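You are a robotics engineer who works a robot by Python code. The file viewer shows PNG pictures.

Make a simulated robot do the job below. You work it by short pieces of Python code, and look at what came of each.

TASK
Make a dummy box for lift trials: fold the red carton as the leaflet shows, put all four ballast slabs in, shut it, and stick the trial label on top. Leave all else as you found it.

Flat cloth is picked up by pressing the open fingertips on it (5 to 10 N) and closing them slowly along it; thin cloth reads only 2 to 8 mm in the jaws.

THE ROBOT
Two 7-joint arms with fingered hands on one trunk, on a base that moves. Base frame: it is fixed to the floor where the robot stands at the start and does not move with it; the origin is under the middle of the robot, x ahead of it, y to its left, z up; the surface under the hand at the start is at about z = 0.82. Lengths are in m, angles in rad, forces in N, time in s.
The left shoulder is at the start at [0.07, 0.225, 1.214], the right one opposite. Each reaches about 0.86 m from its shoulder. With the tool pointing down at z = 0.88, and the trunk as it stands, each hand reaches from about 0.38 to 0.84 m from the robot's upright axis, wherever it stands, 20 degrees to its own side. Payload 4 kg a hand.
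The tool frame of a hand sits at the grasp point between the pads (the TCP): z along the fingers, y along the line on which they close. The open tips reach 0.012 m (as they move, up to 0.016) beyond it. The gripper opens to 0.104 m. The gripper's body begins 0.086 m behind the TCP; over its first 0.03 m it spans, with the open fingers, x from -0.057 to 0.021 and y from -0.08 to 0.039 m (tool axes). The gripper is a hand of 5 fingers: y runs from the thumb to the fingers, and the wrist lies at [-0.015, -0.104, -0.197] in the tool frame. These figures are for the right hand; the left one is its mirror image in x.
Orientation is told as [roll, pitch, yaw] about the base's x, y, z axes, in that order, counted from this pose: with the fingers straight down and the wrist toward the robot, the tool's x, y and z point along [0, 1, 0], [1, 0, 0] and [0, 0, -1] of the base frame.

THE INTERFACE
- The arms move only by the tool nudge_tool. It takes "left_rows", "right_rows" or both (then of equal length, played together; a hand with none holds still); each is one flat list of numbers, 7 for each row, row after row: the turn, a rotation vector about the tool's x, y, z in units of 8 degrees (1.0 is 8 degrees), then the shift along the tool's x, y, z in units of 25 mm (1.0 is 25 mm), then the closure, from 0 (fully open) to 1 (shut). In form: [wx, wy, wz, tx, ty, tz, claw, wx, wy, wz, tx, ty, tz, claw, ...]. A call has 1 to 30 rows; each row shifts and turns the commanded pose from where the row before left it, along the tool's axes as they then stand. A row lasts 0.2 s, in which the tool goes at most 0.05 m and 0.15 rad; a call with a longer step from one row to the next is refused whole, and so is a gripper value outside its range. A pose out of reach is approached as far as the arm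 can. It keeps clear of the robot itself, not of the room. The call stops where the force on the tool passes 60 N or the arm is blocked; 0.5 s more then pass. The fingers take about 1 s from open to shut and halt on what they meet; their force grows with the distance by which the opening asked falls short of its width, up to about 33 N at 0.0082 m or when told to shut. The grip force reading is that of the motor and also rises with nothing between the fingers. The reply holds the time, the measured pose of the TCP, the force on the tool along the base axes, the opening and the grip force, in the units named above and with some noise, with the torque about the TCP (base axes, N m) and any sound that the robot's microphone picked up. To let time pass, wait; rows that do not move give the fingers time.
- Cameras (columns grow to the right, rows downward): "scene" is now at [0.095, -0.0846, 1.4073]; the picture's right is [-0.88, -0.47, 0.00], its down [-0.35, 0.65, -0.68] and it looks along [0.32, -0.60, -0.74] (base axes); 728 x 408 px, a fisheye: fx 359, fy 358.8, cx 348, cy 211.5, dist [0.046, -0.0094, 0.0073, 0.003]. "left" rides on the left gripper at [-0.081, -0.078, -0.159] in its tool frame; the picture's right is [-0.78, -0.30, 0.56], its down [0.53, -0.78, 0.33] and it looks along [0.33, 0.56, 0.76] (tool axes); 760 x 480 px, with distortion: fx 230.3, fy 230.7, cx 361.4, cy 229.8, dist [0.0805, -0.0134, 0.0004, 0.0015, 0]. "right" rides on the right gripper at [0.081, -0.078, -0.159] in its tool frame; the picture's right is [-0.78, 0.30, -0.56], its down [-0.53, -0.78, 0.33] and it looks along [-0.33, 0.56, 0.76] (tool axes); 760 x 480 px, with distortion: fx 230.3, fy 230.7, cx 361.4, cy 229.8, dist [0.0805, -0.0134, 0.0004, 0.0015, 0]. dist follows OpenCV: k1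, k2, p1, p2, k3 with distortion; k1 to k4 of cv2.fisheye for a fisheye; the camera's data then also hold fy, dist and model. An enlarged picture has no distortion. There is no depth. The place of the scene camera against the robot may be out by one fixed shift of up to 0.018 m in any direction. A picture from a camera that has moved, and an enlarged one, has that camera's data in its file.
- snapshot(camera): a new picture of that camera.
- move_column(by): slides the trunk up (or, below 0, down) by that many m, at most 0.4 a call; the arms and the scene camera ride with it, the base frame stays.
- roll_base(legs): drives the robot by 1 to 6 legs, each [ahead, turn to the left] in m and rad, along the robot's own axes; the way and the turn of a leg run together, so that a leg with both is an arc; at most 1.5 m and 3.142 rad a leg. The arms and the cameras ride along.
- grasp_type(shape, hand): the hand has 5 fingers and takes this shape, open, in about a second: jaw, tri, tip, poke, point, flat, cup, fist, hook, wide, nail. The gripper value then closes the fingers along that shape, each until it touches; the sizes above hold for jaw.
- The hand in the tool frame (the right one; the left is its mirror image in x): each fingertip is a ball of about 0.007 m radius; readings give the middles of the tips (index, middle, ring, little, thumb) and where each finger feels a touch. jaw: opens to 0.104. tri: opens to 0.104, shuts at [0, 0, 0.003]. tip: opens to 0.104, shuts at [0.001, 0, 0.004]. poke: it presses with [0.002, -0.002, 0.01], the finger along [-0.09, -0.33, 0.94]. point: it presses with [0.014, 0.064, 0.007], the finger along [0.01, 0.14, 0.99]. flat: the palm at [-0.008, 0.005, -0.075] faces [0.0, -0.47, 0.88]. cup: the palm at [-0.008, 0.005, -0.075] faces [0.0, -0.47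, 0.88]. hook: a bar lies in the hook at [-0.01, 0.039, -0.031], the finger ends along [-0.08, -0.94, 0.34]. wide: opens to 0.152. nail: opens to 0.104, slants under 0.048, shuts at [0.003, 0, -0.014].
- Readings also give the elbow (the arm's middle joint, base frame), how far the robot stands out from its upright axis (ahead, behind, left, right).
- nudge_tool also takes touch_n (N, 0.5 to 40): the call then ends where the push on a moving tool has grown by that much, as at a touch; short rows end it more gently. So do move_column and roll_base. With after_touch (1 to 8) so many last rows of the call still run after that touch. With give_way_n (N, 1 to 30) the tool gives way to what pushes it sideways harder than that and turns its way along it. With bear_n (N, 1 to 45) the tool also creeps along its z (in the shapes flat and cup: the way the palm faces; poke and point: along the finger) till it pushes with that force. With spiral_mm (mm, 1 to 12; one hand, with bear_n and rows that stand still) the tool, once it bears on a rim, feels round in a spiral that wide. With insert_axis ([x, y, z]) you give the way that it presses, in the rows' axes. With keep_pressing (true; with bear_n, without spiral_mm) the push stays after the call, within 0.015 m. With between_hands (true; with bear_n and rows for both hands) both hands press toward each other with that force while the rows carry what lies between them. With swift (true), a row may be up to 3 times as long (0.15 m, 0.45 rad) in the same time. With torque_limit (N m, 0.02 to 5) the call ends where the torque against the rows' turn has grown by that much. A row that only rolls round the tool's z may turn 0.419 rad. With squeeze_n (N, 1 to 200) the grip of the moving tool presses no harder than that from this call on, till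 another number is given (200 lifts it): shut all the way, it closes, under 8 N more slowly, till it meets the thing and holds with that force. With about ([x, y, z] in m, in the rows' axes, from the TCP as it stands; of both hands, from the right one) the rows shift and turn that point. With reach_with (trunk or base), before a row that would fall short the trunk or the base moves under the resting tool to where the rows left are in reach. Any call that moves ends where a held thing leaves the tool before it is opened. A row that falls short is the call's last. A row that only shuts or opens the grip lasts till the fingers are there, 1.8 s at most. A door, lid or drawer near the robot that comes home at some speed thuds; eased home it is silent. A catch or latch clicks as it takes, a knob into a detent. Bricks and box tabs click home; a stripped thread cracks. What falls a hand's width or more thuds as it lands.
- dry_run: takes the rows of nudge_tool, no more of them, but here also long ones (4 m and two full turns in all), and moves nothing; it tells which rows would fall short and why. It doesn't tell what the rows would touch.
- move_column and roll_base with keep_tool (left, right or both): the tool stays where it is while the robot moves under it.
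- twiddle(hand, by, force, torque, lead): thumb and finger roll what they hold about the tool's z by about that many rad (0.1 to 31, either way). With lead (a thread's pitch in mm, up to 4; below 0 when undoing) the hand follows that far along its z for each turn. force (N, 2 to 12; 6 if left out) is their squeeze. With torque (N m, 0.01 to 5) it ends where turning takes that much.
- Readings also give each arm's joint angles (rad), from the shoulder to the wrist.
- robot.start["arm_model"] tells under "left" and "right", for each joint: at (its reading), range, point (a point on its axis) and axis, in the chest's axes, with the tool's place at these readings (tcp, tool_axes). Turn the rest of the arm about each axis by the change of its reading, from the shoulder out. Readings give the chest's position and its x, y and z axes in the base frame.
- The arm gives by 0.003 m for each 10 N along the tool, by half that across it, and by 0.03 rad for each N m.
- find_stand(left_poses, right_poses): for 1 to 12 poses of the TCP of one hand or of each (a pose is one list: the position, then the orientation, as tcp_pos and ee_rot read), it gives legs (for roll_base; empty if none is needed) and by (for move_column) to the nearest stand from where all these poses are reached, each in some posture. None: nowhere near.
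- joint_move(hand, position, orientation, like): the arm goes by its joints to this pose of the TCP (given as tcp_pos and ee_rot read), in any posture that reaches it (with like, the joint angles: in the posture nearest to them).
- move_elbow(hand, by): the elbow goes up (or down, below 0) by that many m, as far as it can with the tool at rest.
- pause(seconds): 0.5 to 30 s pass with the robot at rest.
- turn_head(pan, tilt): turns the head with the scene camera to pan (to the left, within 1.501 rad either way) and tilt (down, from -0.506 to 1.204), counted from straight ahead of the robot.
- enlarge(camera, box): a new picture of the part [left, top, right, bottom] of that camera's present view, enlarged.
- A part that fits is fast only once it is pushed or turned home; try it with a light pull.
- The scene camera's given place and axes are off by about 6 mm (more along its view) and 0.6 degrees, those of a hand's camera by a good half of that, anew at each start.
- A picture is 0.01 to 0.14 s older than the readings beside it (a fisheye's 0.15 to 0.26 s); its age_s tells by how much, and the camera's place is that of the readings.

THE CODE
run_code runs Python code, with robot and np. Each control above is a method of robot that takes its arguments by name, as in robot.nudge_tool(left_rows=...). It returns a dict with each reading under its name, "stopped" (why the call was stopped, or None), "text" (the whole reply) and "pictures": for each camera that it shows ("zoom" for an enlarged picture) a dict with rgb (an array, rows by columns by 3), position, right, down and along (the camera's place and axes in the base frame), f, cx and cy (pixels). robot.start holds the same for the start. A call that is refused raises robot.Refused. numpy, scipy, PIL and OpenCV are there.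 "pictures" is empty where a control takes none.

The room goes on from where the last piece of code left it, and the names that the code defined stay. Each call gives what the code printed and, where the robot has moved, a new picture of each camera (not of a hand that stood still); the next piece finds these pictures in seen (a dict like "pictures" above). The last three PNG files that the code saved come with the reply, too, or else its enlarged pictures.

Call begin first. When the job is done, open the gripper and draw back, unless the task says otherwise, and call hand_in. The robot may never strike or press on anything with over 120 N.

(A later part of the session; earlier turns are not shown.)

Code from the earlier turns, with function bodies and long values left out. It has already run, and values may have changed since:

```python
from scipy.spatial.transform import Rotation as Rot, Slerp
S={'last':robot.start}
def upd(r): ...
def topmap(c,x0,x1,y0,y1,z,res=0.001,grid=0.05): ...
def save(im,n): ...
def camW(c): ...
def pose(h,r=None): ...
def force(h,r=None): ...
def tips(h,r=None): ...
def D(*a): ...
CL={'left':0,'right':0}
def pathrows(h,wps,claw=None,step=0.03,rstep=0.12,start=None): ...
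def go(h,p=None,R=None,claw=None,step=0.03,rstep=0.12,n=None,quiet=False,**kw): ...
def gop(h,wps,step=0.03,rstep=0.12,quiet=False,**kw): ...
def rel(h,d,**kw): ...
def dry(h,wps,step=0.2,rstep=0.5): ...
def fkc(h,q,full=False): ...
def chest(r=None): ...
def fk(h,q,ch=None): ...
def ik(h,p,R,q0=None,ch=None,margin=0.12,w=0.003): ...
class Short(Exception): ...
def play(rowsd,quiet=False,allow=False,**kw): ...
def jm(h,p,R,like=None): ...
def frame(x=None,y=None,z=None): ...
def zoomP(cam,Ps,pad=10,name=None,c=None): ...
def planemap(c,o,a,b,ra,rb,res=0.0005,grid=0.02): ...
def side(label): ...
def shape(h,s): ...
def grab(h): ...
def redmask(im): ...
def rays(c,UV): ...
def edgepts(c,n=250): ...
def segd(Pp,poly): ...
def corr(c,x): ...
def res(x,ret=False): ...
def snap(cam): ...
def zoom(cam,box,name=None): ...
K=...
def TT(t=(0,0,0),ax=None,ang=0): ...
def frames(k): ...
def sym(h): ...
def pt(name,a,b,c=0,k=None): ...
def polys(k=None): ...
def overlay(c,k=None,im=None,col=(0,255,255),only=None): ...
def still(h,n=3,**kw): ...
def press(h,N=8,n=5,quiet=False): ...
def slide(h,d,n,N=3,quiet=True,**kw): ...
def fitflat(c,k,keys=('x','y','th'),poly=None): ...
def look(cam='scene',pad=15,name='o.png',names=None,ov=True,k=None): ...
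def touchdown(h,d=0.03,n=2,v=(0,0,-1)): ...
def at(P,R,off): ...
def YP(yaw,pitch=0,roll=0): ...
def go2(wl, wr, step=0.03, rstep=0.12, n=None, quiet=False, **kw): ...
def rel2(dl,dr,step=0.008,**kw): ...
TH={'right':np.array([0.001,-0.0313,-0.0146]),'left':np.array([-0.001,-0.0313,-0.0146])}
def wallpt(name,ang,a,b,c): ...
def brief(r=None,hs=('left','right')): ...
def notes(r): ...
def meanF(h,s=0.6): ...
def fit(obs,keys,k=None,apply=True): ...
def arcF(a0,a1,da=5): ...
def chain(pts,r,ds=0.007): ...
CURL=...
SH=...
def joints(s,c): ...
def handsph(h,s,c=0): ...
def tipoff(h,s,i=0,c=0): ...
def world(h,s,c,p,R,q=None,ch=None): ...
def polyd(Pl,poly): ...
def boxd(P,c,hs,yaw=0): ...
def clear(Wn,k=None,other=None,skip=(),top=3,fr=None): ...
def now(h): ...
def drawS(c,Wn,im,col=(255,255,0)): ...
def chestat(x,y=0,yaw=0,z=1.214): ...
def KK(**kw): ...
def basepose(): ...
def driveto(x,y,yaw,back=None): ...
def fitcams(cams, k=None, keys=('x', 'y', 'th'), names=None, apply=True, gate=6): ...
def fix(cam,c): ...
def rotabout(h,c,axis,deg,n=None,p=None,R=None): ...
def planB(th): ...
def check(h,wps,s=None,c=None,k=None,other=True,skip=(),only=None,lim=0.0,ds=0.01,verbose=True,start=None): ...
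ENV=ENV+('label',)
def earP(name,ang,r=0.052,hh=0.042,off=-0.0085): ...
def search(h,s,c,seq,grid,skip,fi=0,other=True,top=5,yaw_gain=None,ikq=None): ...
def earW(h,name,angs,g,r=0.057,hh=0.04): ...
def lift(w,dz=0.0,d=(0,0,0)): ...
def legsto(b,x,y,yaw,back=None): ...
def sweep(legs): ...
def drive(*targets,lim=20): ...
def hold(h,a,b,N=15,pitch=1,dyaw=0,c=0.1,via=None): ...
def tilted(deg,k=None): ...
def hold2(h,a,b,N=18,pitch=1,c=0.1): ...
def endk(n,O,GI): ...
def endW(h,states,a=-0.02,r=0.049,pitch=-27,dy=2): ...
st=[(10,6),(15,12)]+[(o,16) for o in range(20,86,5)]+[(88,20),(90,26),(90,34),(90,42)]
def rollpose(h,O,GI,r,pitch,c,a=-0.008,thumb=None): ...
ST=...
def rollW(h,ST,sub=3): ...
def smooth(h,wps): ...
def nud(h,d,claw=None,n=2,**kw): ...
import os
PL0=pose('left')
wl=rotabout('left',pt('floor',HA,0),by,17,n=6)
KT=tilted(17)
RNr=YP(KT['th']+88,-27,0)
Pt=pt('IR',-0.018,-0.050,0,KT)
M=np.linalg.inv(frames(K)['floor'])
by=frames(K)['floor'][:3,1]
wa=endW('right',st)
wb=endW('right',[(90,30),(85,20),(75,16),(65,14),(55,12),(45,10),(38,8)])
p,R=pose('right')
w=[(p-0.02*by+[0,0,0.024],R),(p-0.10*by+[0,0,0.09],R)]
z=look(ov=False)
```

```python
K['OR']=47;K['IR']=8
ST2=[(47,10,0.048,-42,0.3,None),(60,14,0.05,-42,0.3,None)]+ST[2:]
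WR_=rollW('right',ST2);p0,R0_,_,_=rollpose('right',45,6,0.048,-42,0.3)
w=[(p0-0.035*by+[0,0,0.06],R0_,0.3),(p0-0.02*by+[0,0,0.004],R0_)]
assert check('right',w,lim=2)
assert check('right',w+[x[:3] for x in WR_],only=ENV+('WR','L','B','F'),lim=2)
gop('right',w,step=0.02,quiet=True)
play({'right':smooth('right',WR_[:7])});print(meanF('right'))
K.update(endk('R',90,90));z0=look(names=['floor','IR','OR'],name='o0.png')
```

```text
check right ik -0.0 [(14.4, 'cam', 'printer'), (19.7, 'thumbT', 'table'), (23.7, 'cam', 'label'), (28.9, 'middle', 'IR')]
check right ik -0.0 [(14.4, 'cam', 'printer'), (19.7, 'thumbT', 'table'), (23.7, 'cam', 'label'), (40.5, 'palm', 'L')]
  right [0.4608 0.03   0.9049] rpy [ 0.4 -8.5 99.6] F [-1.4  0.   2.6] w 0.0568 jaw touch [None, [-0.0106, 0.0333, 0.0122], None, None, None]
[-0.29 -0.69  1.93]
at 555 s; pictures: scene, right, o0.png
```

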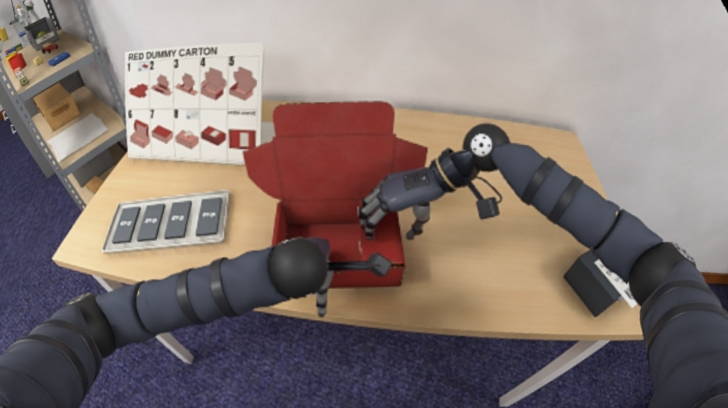

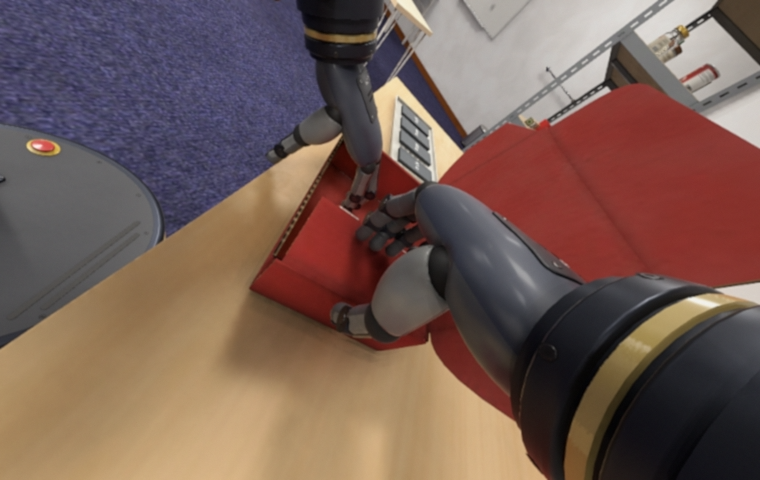

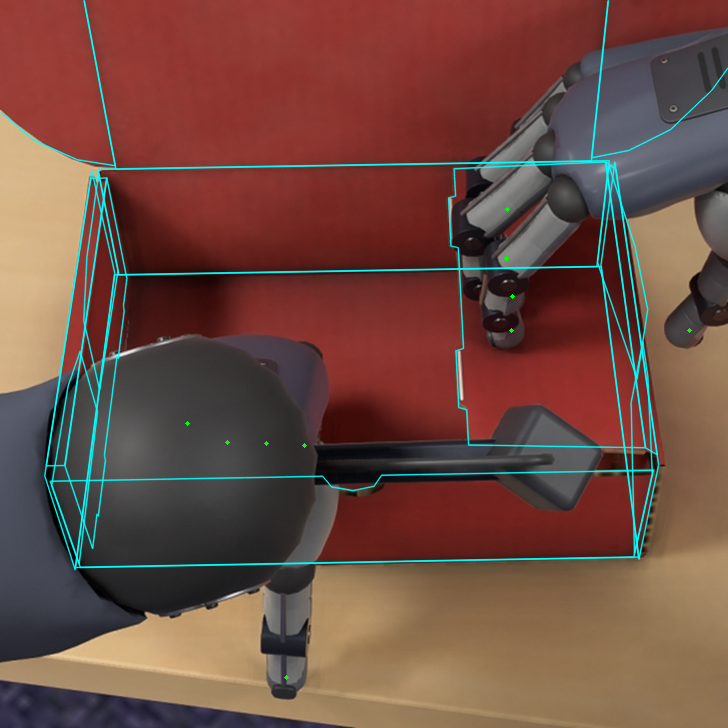

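```python
play({'right':smooth('right',WR_[7:11])});print(meanF('right'),S['last']['right_grip_force'],CL)
def infloor(p): return (np.linalg.inv(frames(K)['floor'])@np.r_[p,1])[:3]
print(infloor(pose('right')[0]))
p,R=pose('right');go('right',p+[0,0,-0.005]-0.002*by,YP(K['th']+90,4,0),claw=CL['right']+0.04,n=4);print(meanF('right'))
for i in range(9):
    F=meanF('right',0.5);wd=S['last']['right_width'];print(i,infloor(pose('right')[0]),F,wd,S['last']['right_grip_force'],round(CL['right'],2))
    if CL['right']>=0.999 and wd<0.0075: break
    dz=float(np.clip((F[2]-0.5)*0.0005,-0.001,0.003));db=float(np.clip((F@by)*0.0003,-0.002,0.002))
    c=min(1.0,max(CL['right'],1-wd/0.104+0.05));c=c if c-CL['right']>0.03 or c>=1 else CL['right']
    r=nud('right',np.array([0,0,dz])+by*(db-(c-CL['right'])*0.04),claw=c,n=3);notes(r)
K.update(endk('R',90,180));z=look(names=['floor','IR','OR'],ov=False);zl=look('left',names=['IR','OR'],name='l.png',ov=False)
```

```text
right [0.462  0.0259 0.8685] rpy [-0.5  8.7 99.5] F [ 0.6 -6.1  6. ] w 0.0312 jaw touch [[0.0068, 0.013, 0.0063], [-0.0145, 0.0172, 0.0097], None, None, [0.001, -0.0147, 0.0008]]
[ 0.34 -3.4   4.57] 1.8 {'left': 0.1, 'right': 0.6932580178166475}
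[-0.0187 -0.1011  0.0457]
  right [0.4626 0.0252 0.8623] rpy [ 0.   4.  99.6] F [ 0.1 -1.4  3.3] w 0.0253 jaw touch [[0.0067, 0.0129, 0.007], [-0.0112, 0.013, 0.007], [-0.0278, 0.0107, 0.0028], None, [0.0006, -0.0155, 0.0023]]
[-0.36 -0.47  2.94]
0 [-0.019  -0.1034  0.04  ] [-0.17 -0.21  1.97] 0.0277 4.9 0.73
1 [-0.0194 -0.1054  0.0417] [ 0.33 -1.11  0.42] 0.0215 3.4 0.78
2 [-0.0195 -0.1074  0.0416] [0.54 0.84 0.04] 0.0188 8.3 0.84
3 [-0.0195 -0.1072  0.0417] [0.8  1.02 1.31] 0.0171 4.0 0.84
4 [-0.0196 -0.108   0.0415] [0.76 1.8  1.9 ] 0.0153 14.4 0.89
5 [-0.0196 -0.1079  0.0415] [1.31 0.63 1.86] 0.0153 15.0 0.89
6 [-0.0197 -0.1078  0.0417] [ 1.18 -0.08  0.05] 0.0152 14.6 0.89
7 [-0.0197 -0.1078  0.0417] [ 0.96 -0.25 -0.1 ] 0.0152 15.0 0.89
8 [-0.0194 -0.1077  0.0417] [-1.29  0.16  0.05] 0.0152 13.8 0.89
at 574 s; pictures: scene, right, o.png, l.png
```

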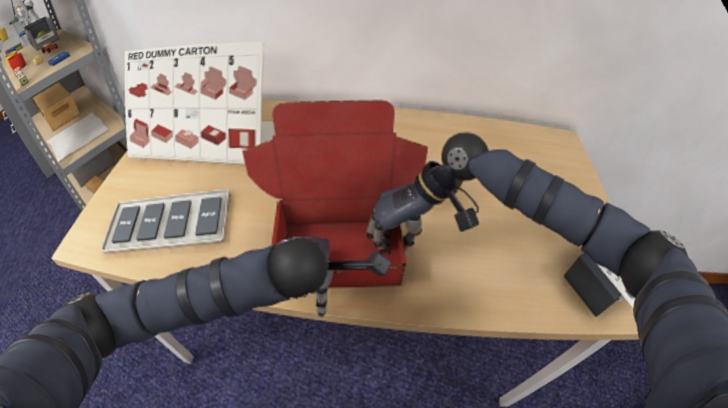

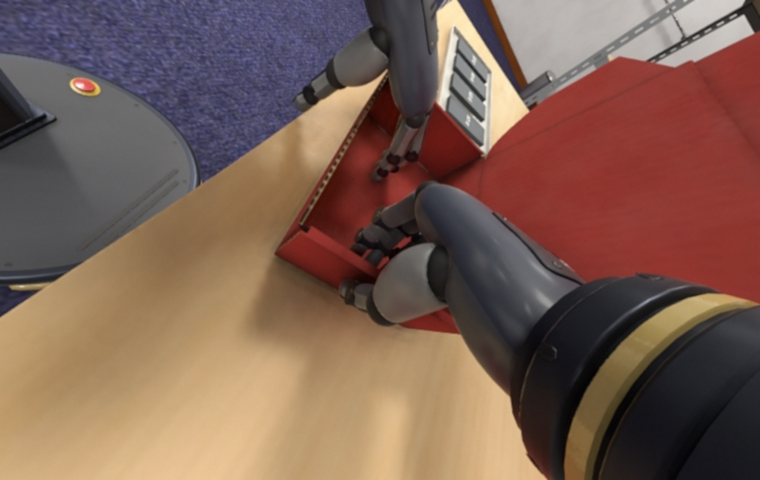

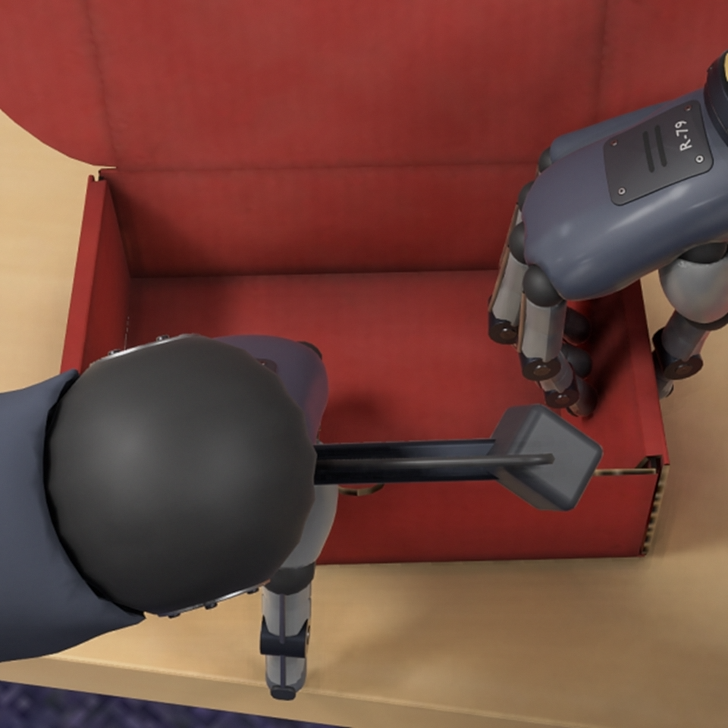

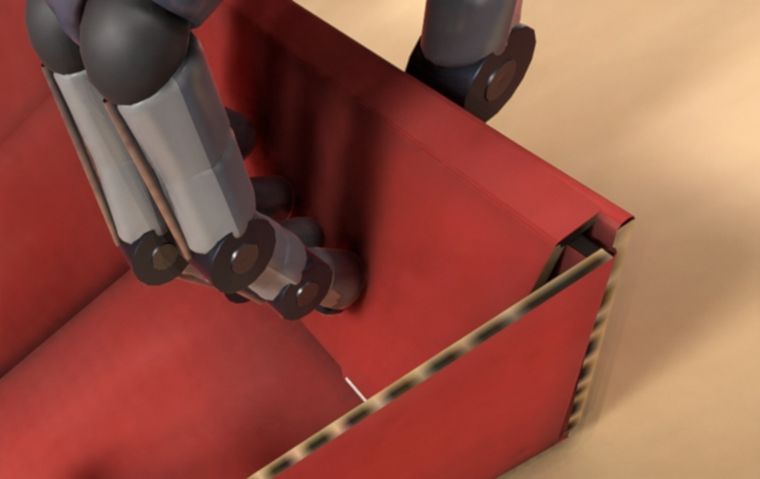

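```python
def rep(h): F=meanF(h,0.5);print(infloor(pose(h)[0]),F,S['last'][h+'_width'],S['last'][h+'_grip_force'],round(CL[h],2))
for c,db in ((0.94,-0.002),(0.98,-0.0015),(1.0,-0.001)):
    r=nud('right',by*db+[0,0,0.0003],claw=c,n=3);notes(r);rep('right')
for i in range(2):
    r=nud('right',[0,0,-0.0015]);notes(r);rep('right')
zl=look('left',names=['IR','OR'],name='l0.png',ov=False)
```

```text
>> heard: click, click
[-0.0181 -0.1131  0.0397] [ 1.5  -3.26  0.15] 0.0089 11.2 0.94
[-0.019  -0.1126  0.0423] [ 0.44 -1.83  0.06] 0.0066 19.1 0.98
  >> heard: click, click
[-0.0188 -0.1129  0.0414] [ 0.86 -0.38 -0.15] 0.0043 33.0 1.0
  >> heard: click, click
[-0.0183 -0.1141  0.0422] [-1.83  0.04  0.06] 0.004 33.0 1.0
[-0.0187 -0.114   0.042 ] [-1.66  0.22  2.85] 0.004 33.1 1.0
at 581 s; pictures: scene, right, l0.png
```

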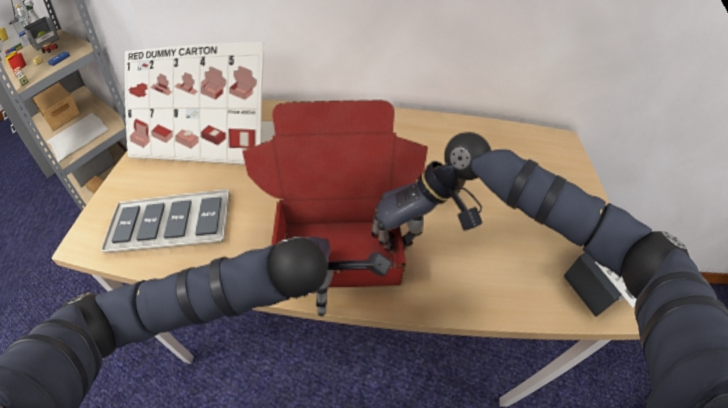

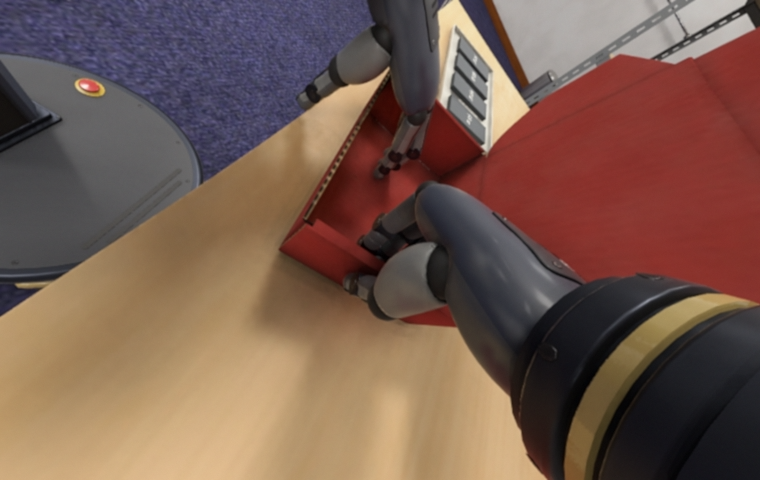

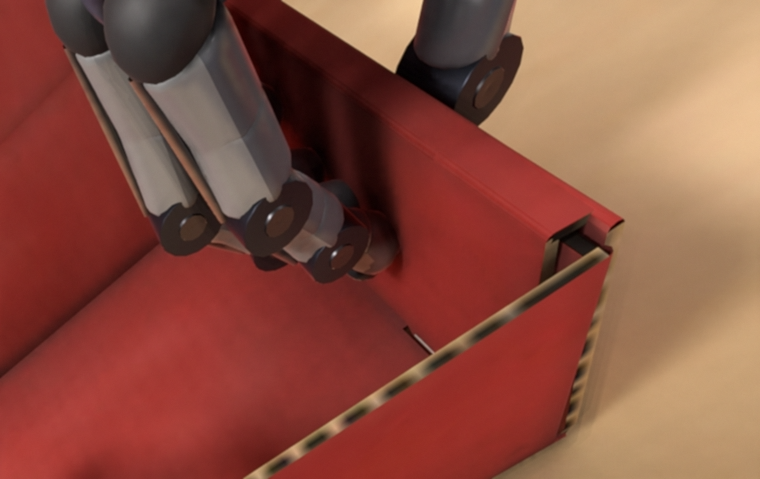

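```python
r=nud('right',[0,0,-0.002]);notes(r);rep('right')
for c in (0.94,0.88,0.8,0.68):
    r=nud('right',[0,0,0.0005],claw=c,n=3);notes(r);rep('right')
K.update(EFR=90,EBR=90,F=87,B=87)
zl=look('left',names=['IR','OR'],name='l0.png',ov=False)
w=[(pose('right')[0]+[0,0,0.08],),(pose('right')[0]-0.12*by+[0,0,0.12],)];assert check('right',w,lim=2);r=gop('right',w,quiet=True);notes(r)
r=rel('left',[0,0,0.012],step=0.004,quiet=True);notes(r)
w=[(pose('left')[0]+[0,0,0.10],),([0.38,0.36,0.99],D(0,0,0))];assert check('left',w,lim=2);r=gop('left',w,quiet=True);notes(r)
z=look(names=['floor','IR','OR','OL'],ov=False);fitcams([look(name='o1.png')],keys=('x','y','th','B','F'));os.remove('o1.png')
zr=look('right',names=['IL','floor'],name='r.png',ov=False)
```

```text
[-0.0187 -0.1138  0.0417] [-1.   -0.6   6.92] 0.0043 33.1 1.0
  >> heard: click, click
[-0.0204 -0.1127  0.0382] [ 0.32 -0.03  1.13] 0.0072 5.0 0.94
[-0.0205 -0.1129  0.0379] [ 0.15  0.2  -0.22] 0.0131 0.1 0.88
[-0.0204 -0.1127  0.0387] [ 0.22  0.34 -0.22] 0.0207 0.0 0.8
[-0.0192 -0.1116  0.0397] [-0.13 -0.24  0.4 ] 0.0331 0.0 0.68
check right ik -0.0 [(11.4, 'indexT', 'IR'), (11.5, 'indexT', 'GR'), (12.5, 'thumbT', 'OR'), (14.5, 'thumbT', 'EFR')]
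check left ik -0.0 [(13.2, 'middleT', 'floor'), (15.5, 'middleT', 'table'), (24.1, 'little', 'GL'), (24.1, 'little', 'IL')]
{'x': 0.4637, 'y': 0.1297, 'th': 9.7481, 'B': 86.5761, 'F': 86.3749} med 0.44
at 596 s; pictures: scene, right, left, l0.png, o.png, r.png
```

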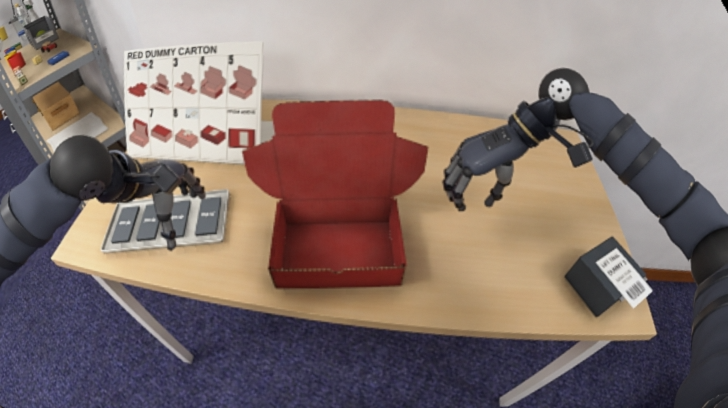

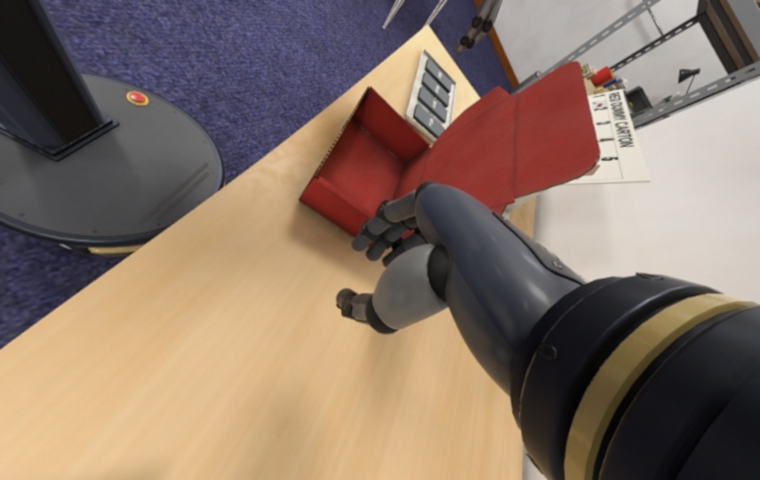

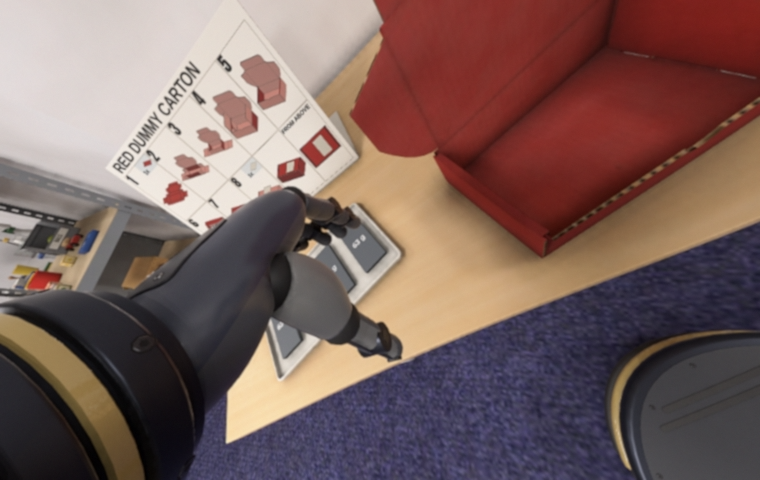

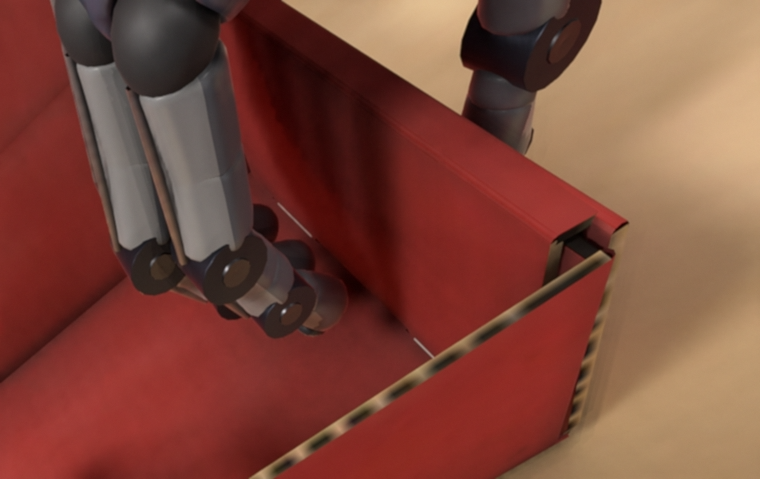

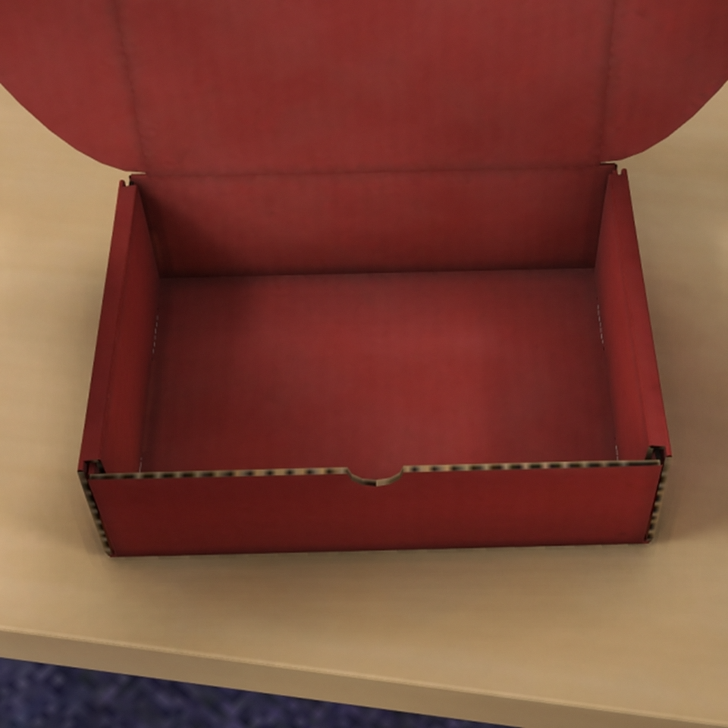

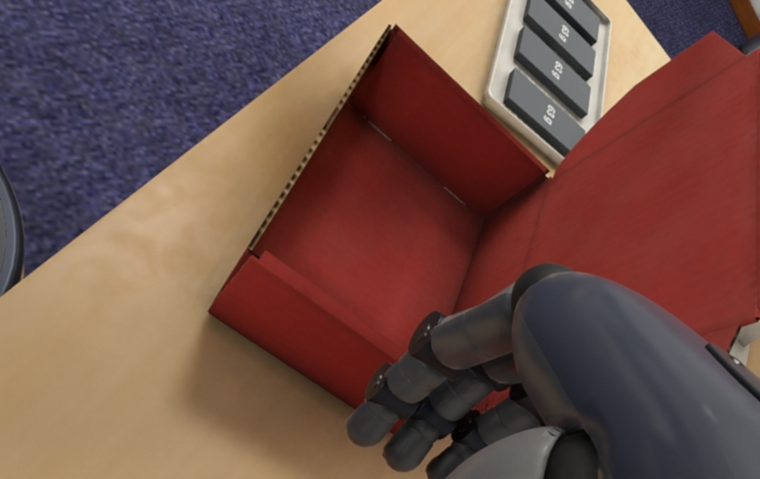

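```python
w=[([0.36,0.58,0.98],D(0,0,0),0.8)];assert check('left',w,lim=5);gop('left',w,quiet=True);upd(robot.pause(seconds=0.5))
TP=[[0.38,0.66,0.82],[0.45,0.37,0.82],[0.6,0.41,0.82],[0.54,0.72,0.82]]
zs=zoomP('scene',TP,pad=4);zl=zoomP('left',TP,pad=4)
a=topmap(zs,0.36,0.63,0.35,0.74,0.835,res=0.0005,grid=0.05);b=topmap(zl,0.36,0.63,0.35,0.74,0.835,res=0.0005,grid=0.05)
save(np.vstack([a,b]),'o.png');save(zl['rgb'],'l.png')
```

```text
check left ik -0.0 [(113.9, 'index', 'WL'), (134.2, 'middleT', 'tray'), (149.1, 'indexT', 'table'), (150.6, 'indexT', 'GL')]
at 598 s; pictures: scene, left, o.png, l.png
```

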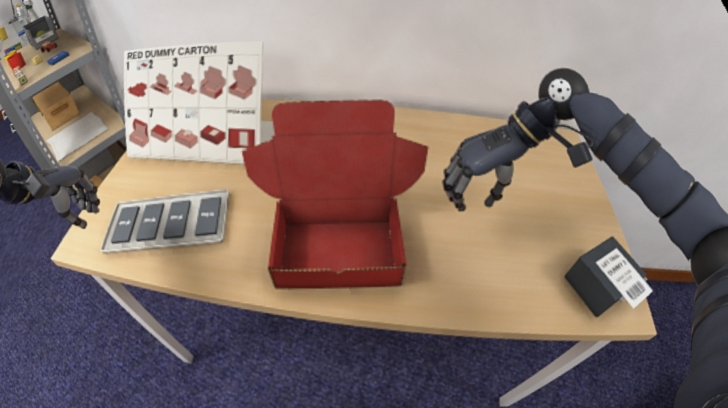

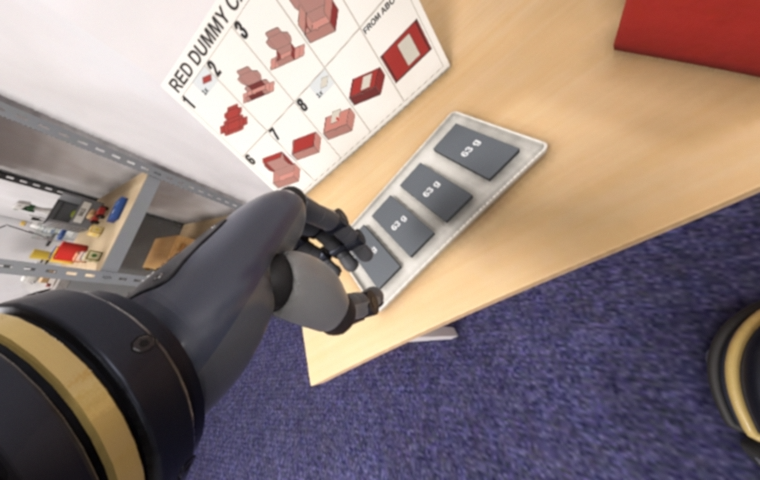

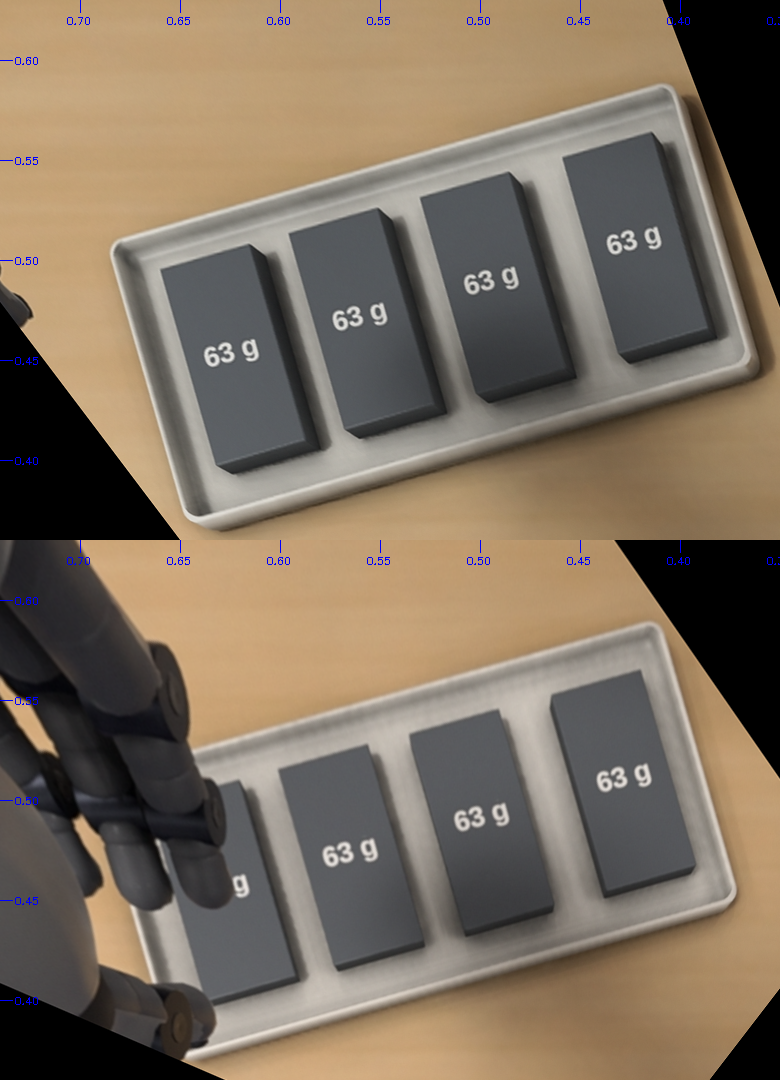

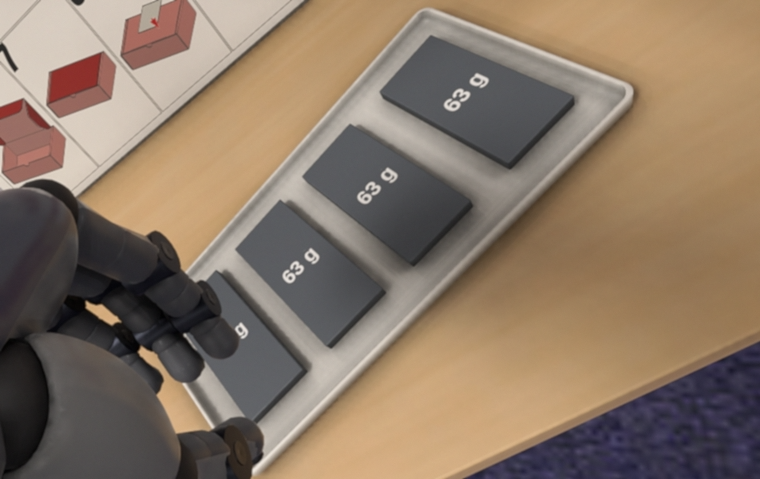

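```python
SL=[(0.512,0.426),(0.4916,0.498),(0.474,0.564),(0.456,0.6287)];SY=15.6
def rob(x,y,z):
    b=basepose();return np.r_[Rot.from_euler('z',b[2]).apply([x,y,0])[:2]+b[:2],z]
def park(h,x=0.24,y=0.46,z=1.0,yaw=10,via=None):
    s=1 if h=='left' else -1;w=(via or [])+[(rob(x,s*y,z),D(0,0,np.degrees(basepose()[2])+s*yaw))];assert check(h,w,lim=10);gop(h,w,quiet=True)
park('right',via=[([0.45,-0.25,1.03],D(0,0,40))]);park('left')
drive((-0.15,0.03,None),(0.0,0.22,10))
upd(robot.turn_head(pan=0.15,tilt=0.9))
shape('left','tri');print(S['last']['left_fingertips']);r=go('left',claw=0.47);print(r['left_fingertips'])
```

```text
check right ik -3.3 [(67.1, 'little', 'WR'), (97.1, 'ringT', 'printer'), (100.1, 'ringT', 'label'), (110.1, 'little', 'L')]
Traceback (most recent call last):
  File "code95", line 7, in <module>
    park('right',via=[([0.45,-0.25,1.03],D(0,0,40))]);park('left')
    ~~~~^^^^^^^^^^^^^^^^^^^^^^^^^^^^^^^^^^^^^^^^^^^^^
  File "code95", line 6, in park
    s=1 if h=='left' else -1;w=(via or [])+[(rob(x,s*y,z),D(0,0,np.degrees(basepose()[2])+s*yaw))];assert check(h,w,lim=10);gop(h,w,quiet=True)
                                                                                                          ~~~~~^^^^^^^^^^^^
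AssertionError
at 598 s; pictures: none, as the robot has not moved
```

```python
park('right',x=0.25,y=0.52,z=0.99,via=[([0.46,-0.28,1.0],D(0,0,30))]);park('left',x=0.25,y=0.52,z=0.99)
drive((-0.15,0.03,None),(0.0,0.22,10))
upd(robot.turn_head(pan=0.15,tilt=0.9))
shape('left','tri');print(S['last']['left_fingertips']);r=go('left',claw=0.47);print(r['left_fingertips'])
```

```text
check right ik -0.0 [(66.3, 'little', 'WR'), (72.1, 'middleT', 'label'), (73.9, 'indexT', 'printer'), (109.9, 'little', 'L')]
check left ik -0.0 [(135.9, 'middleT', 'tray'), (149.4, 'indexT', 'table'), (289.4, 'index', 'WL'), (291.9, 'middle', 'leaflet')]
sweep (-16.1, 'palm', 'T') [[0.0, -0.03], [-0.09, 0.0], [0.0, 0.79], [0.24, 0.0], [0.0, -0.73]]
Traceback (most recent call last):
  File "code96", line 3, in <module>
    drive((-0.15,0.03,None),(0.0,0.22,10))
    ~~~~~^^^^^^^^^^^^^^^^^^^^^^^^^^^^^^^^^
  File "code63", line 21, in drive
    w,b=sweep(legs);print('sweep',w,np.round(legs,2).tolist());assert w[0]>lim
                                                                      ^^^^^^^^
AssertionError
at 606 s; pictures: scene, right, left
```

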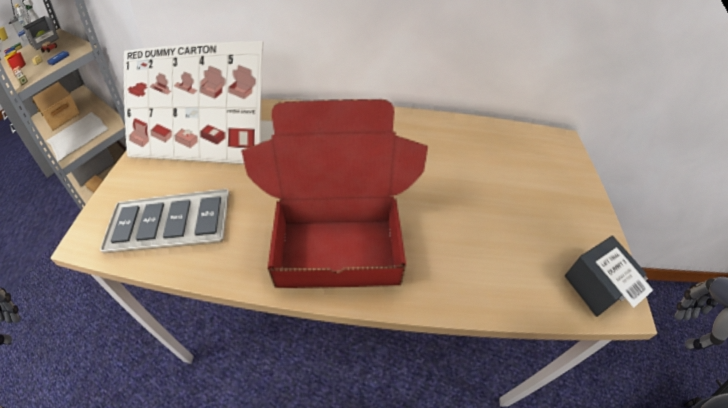

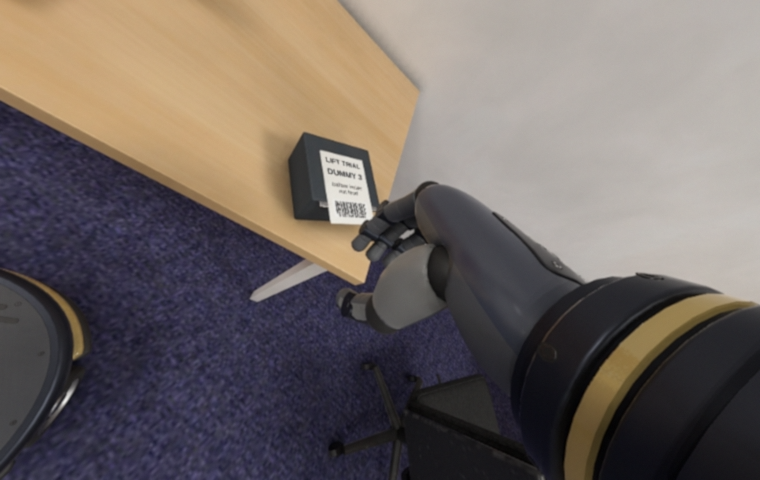

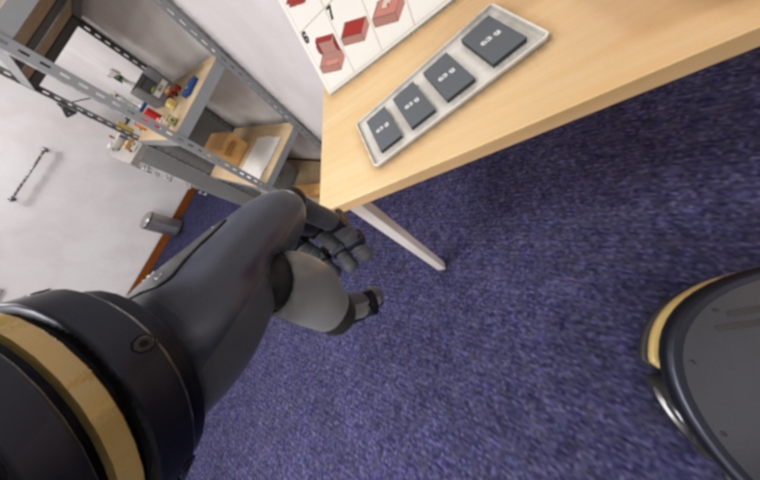

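```python
drive((-0.28,0.165,None),(0.0,0.22,10))
upd(robot.turn_head(pan=0.15,tilt=0.9))
shape('left','tri');print(S['last']['left_fingertips']);r=go('left',claw=0.47);print(r['left_fingertips'])
zs=zoomP('scene',TP,pad=4);save(topmap(zs,0.36,0.63,0.35,0.74,0.831,res=0.0005,grid=0.05),'o.png')
```

```text
sweep (81.2, 'middle', 'WL') [[0.0, -0.65], [-0.26, 0.0], [0.0, 0.7], [0.29, 0.0], [0.0, -0.02]]
base -0.007 0.211 10.4 None
[[-0.0091, 0.0568, 0.0045], [0.0091, 0.0576, 0.0041], [0.0243, -0.0065, -0.051], [0.0368, -0.0097, -0.0569], [-0.0003, -0.0586, 0.0021]]
  left [0.1545 0.7745 0.9898] rpy [-0.2 -0.3 20.1] F [0.2 0.2 0.4] w 0.0547 tri touch None
[[-0.0079, 0.0349, 0.0039], [0.0085, 0.034, 0.0033], [0.0245, -0.0064, -0.0564], [0.0358, -0.0081, -0.0627], [-0.0001, -0.0352, 0.003]]
at 617 s; pictures: scene, right, left, o.png
```

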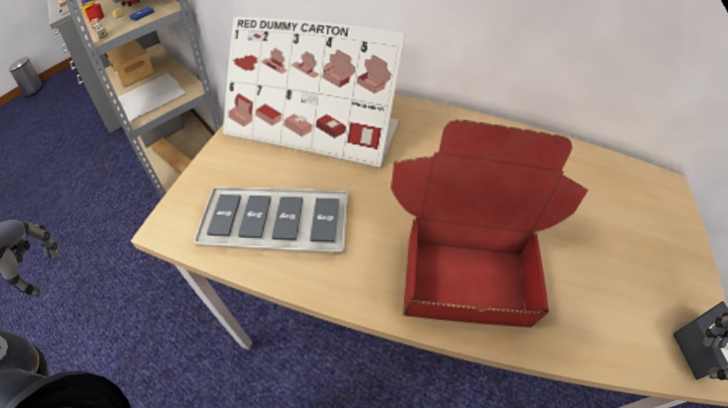

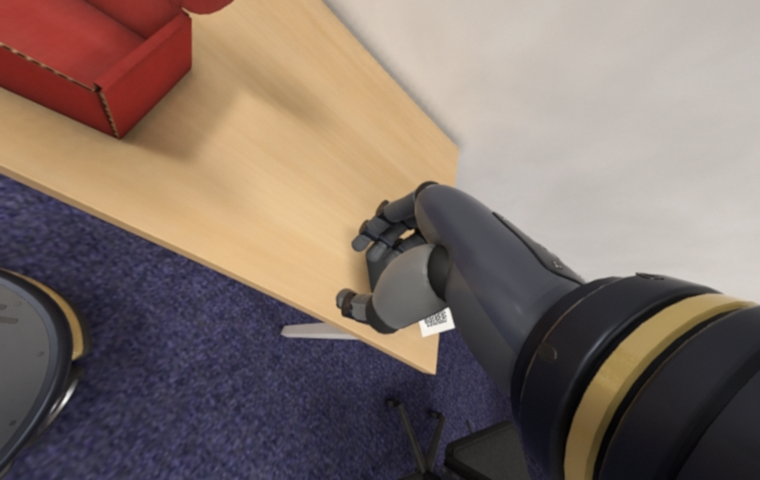

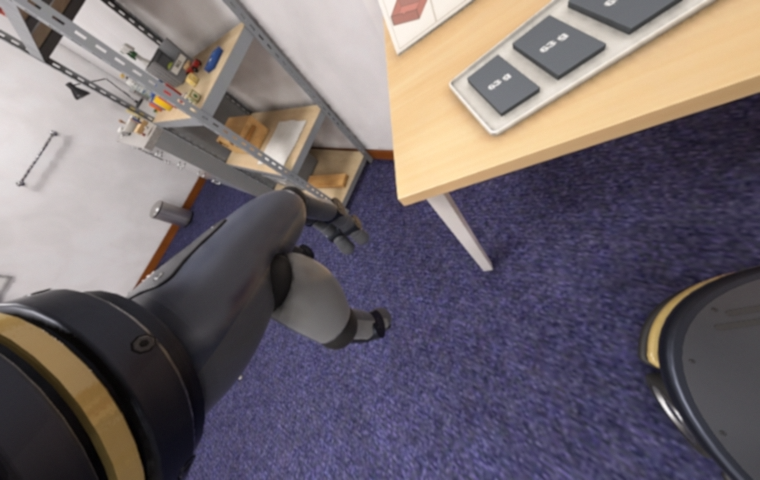

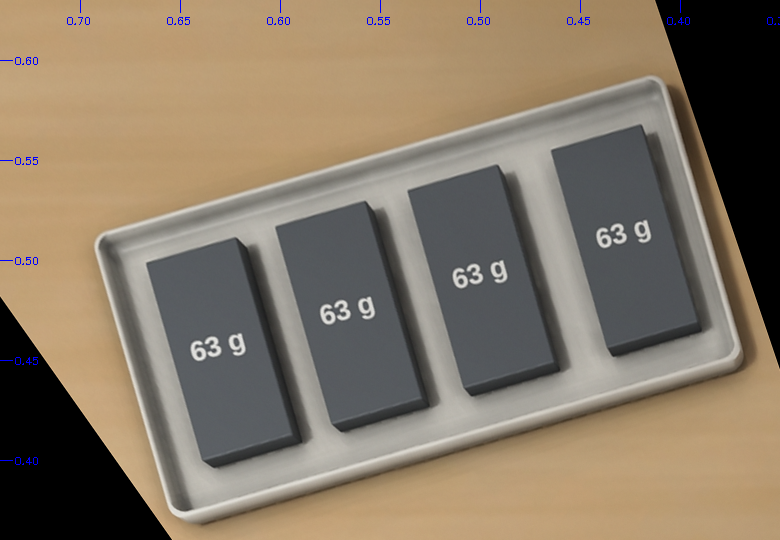

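```python
SL=[(0.512,0.4272),(0.4918,0.499),(0.4738,0.565),(0.4558,0.6297)]
for c in (0,0.5,1):
    J=np.array(SH[('jaw',c)],float);J[2]=CURL[1];J[3]=CURL[2];J[0,:,0]=8;J[1,:,0]=-9;SH[('tri',c)]=J.tolist()
Rs=YP(SY-90,0,0)
def pick(i):
    P=np.array([*SL[i],0.834]);w=[(P+[0,0,0.11],Rs,0.47),(P+[0,0,0.02],Rs)]
    assert check('left',w,lim=3);gop('left',w,quiet=True);upd(robot.pause(seconds=0.5))
    go('left',P+[0,0,0.014],Rs,quiet=True);print('over',pose('left')[0]-P)
    touchdown('left',0.02,n=1.5);print(S['last'].get('left_touch'))
def grip():
    nud('left',[0,0,0.0005]);r=go('left',claw=1.0,squeeze_n=10);print(r['left_grip_force'])
    r=nud('left',[0,0,0.025],n=5);notes(r);print(meanF('left',0.6),S['last']['left_width'],S['last'].get('left_touch'))
w=[([0.36,0.62,0.99],D(0,0,-30))];assert check('left',w,lim=5);gop('left',w,quiet=True)
pick(0)
p=pose('left')[0];zoomP('left',[p+[0.06,0.05,0],p-[0.06,0.05,0.02]],pad=20)
```

```text
check left ik -0.0 [(143.4, 'indexT', 'tray'), (159.2, 'indexT', 'table'), (274.3, 'middle', 'leaflet'), (302.8, 'index', 'WL')]
check left ik -0.0 [(7.2, 'indexT', 'tray'), (23.2, 'indexT', 'table'), (62.4, 'middle', 'WL'), (111.7, 'middle', 'OL')]
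over [ 0.0009 -0.001   0.0152]
touch left [0.513  0.4266 0.8421] True
None
at 625 s; pictures: scene, left, 706_zoom.png
```

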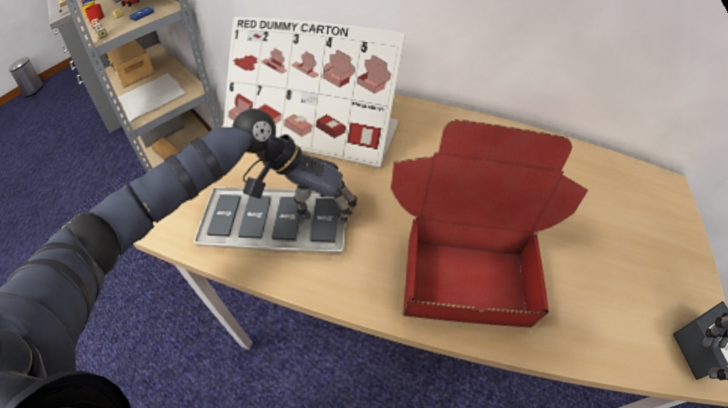

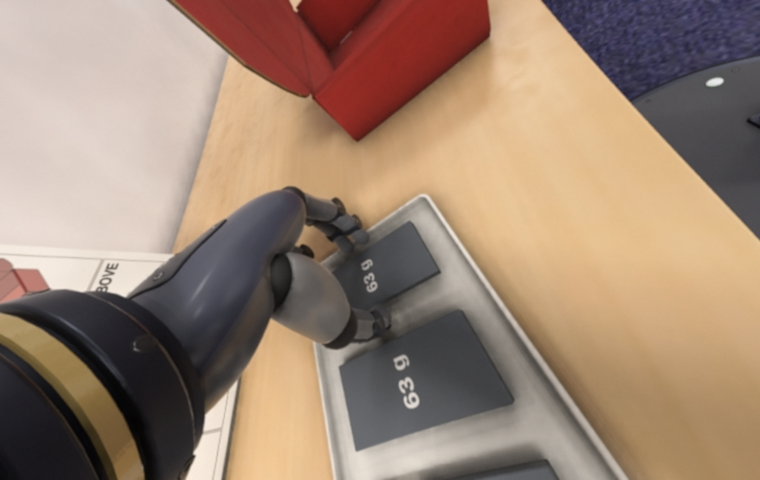

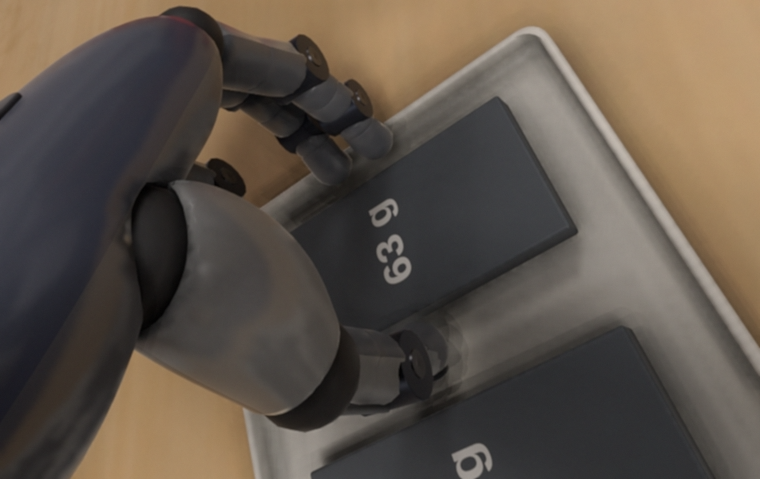

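```python
ty=Rs[:,1]
nud('left',[0,0,0.002]-0.0025*ty,claw=0.51,n=4);print(S['last']['left_width'],S['last']['left_fingertips'])
touchdown('left',0.016,n=1.5);print(S['last'].get('left_touch'))
p=pose('left')[0];zoomP('left',[p+[0.06,0.05,0],p-[0.06,0.05,0.02]],pad=20)
```

```text
0.0513 [[-0.0085, 0.0327, 0.0038], [0.0089, 0.0325, 0.0044], [0.0254, -0.0069, -0.0553], [0.0372, -0.0077, -0.0628], [0.0, -0.034, 0.003]]
touch left [0.5115 0.4294 0.8361] True
[None, [0.0089, 0.0391, 0.0048], None, None, None]
at 627 s; pictures: scene, left, 711_zoom.png
```

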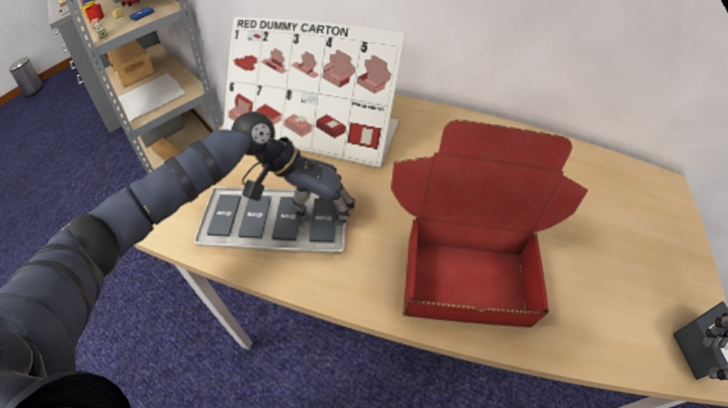

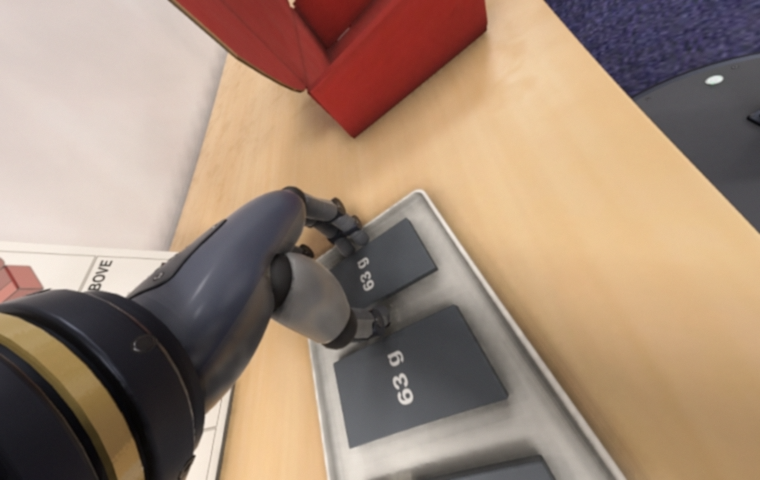

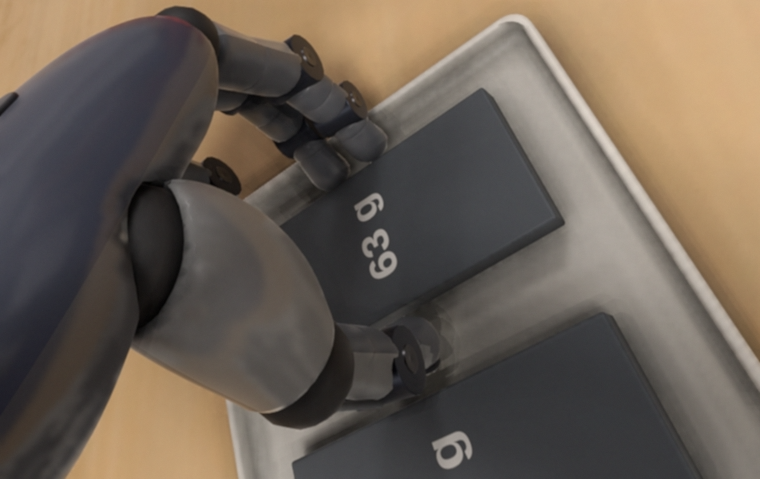

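```python
nud('left',[0,0,0],claw=0.545,n=4);print(S['last']['left_width'],S['last'].get('left_touch'))
touchdown('left',0.006,n=2);print(S['last'].get('left_touch'))
grip()
p=pose('left')[0];zoomP('left',[p+[0.06,0.05,0],p-[0.06,0.05,0.02]],pad=20);zoomP('scene',[p+[0.06,0.08,0.05],p-[0.06,0.08,0.04]],pad=10)
```

```text
0.0482 None
touch left [0.5119 0.429  0.8357] True
[None, None, None, None, [-0.0019, -0.0297, 0.0082]]
  left [0.5119 0.429  0.8361] rpy [  0.3  -0.1 -74.4] F [-0.   0.1  1.2] w 0.0433 tri touch [[-0.0091, 0.0238, 0.0036], [0.0089, 0.0229, 0.0032], None, None, [0.0009, -0.0244, 0.0035]]
9.9
[-0.24  0.11 -0.38] 0.0429 [[-0.0087, 0.0238, 0.0046], [0.0082, 0.0243, 0.0044], None, None, [0.0001, -0.0243, 0.0034]]
at 633 s; pictures: scene, left, 720_zoom.png, 722_zoom.png
```

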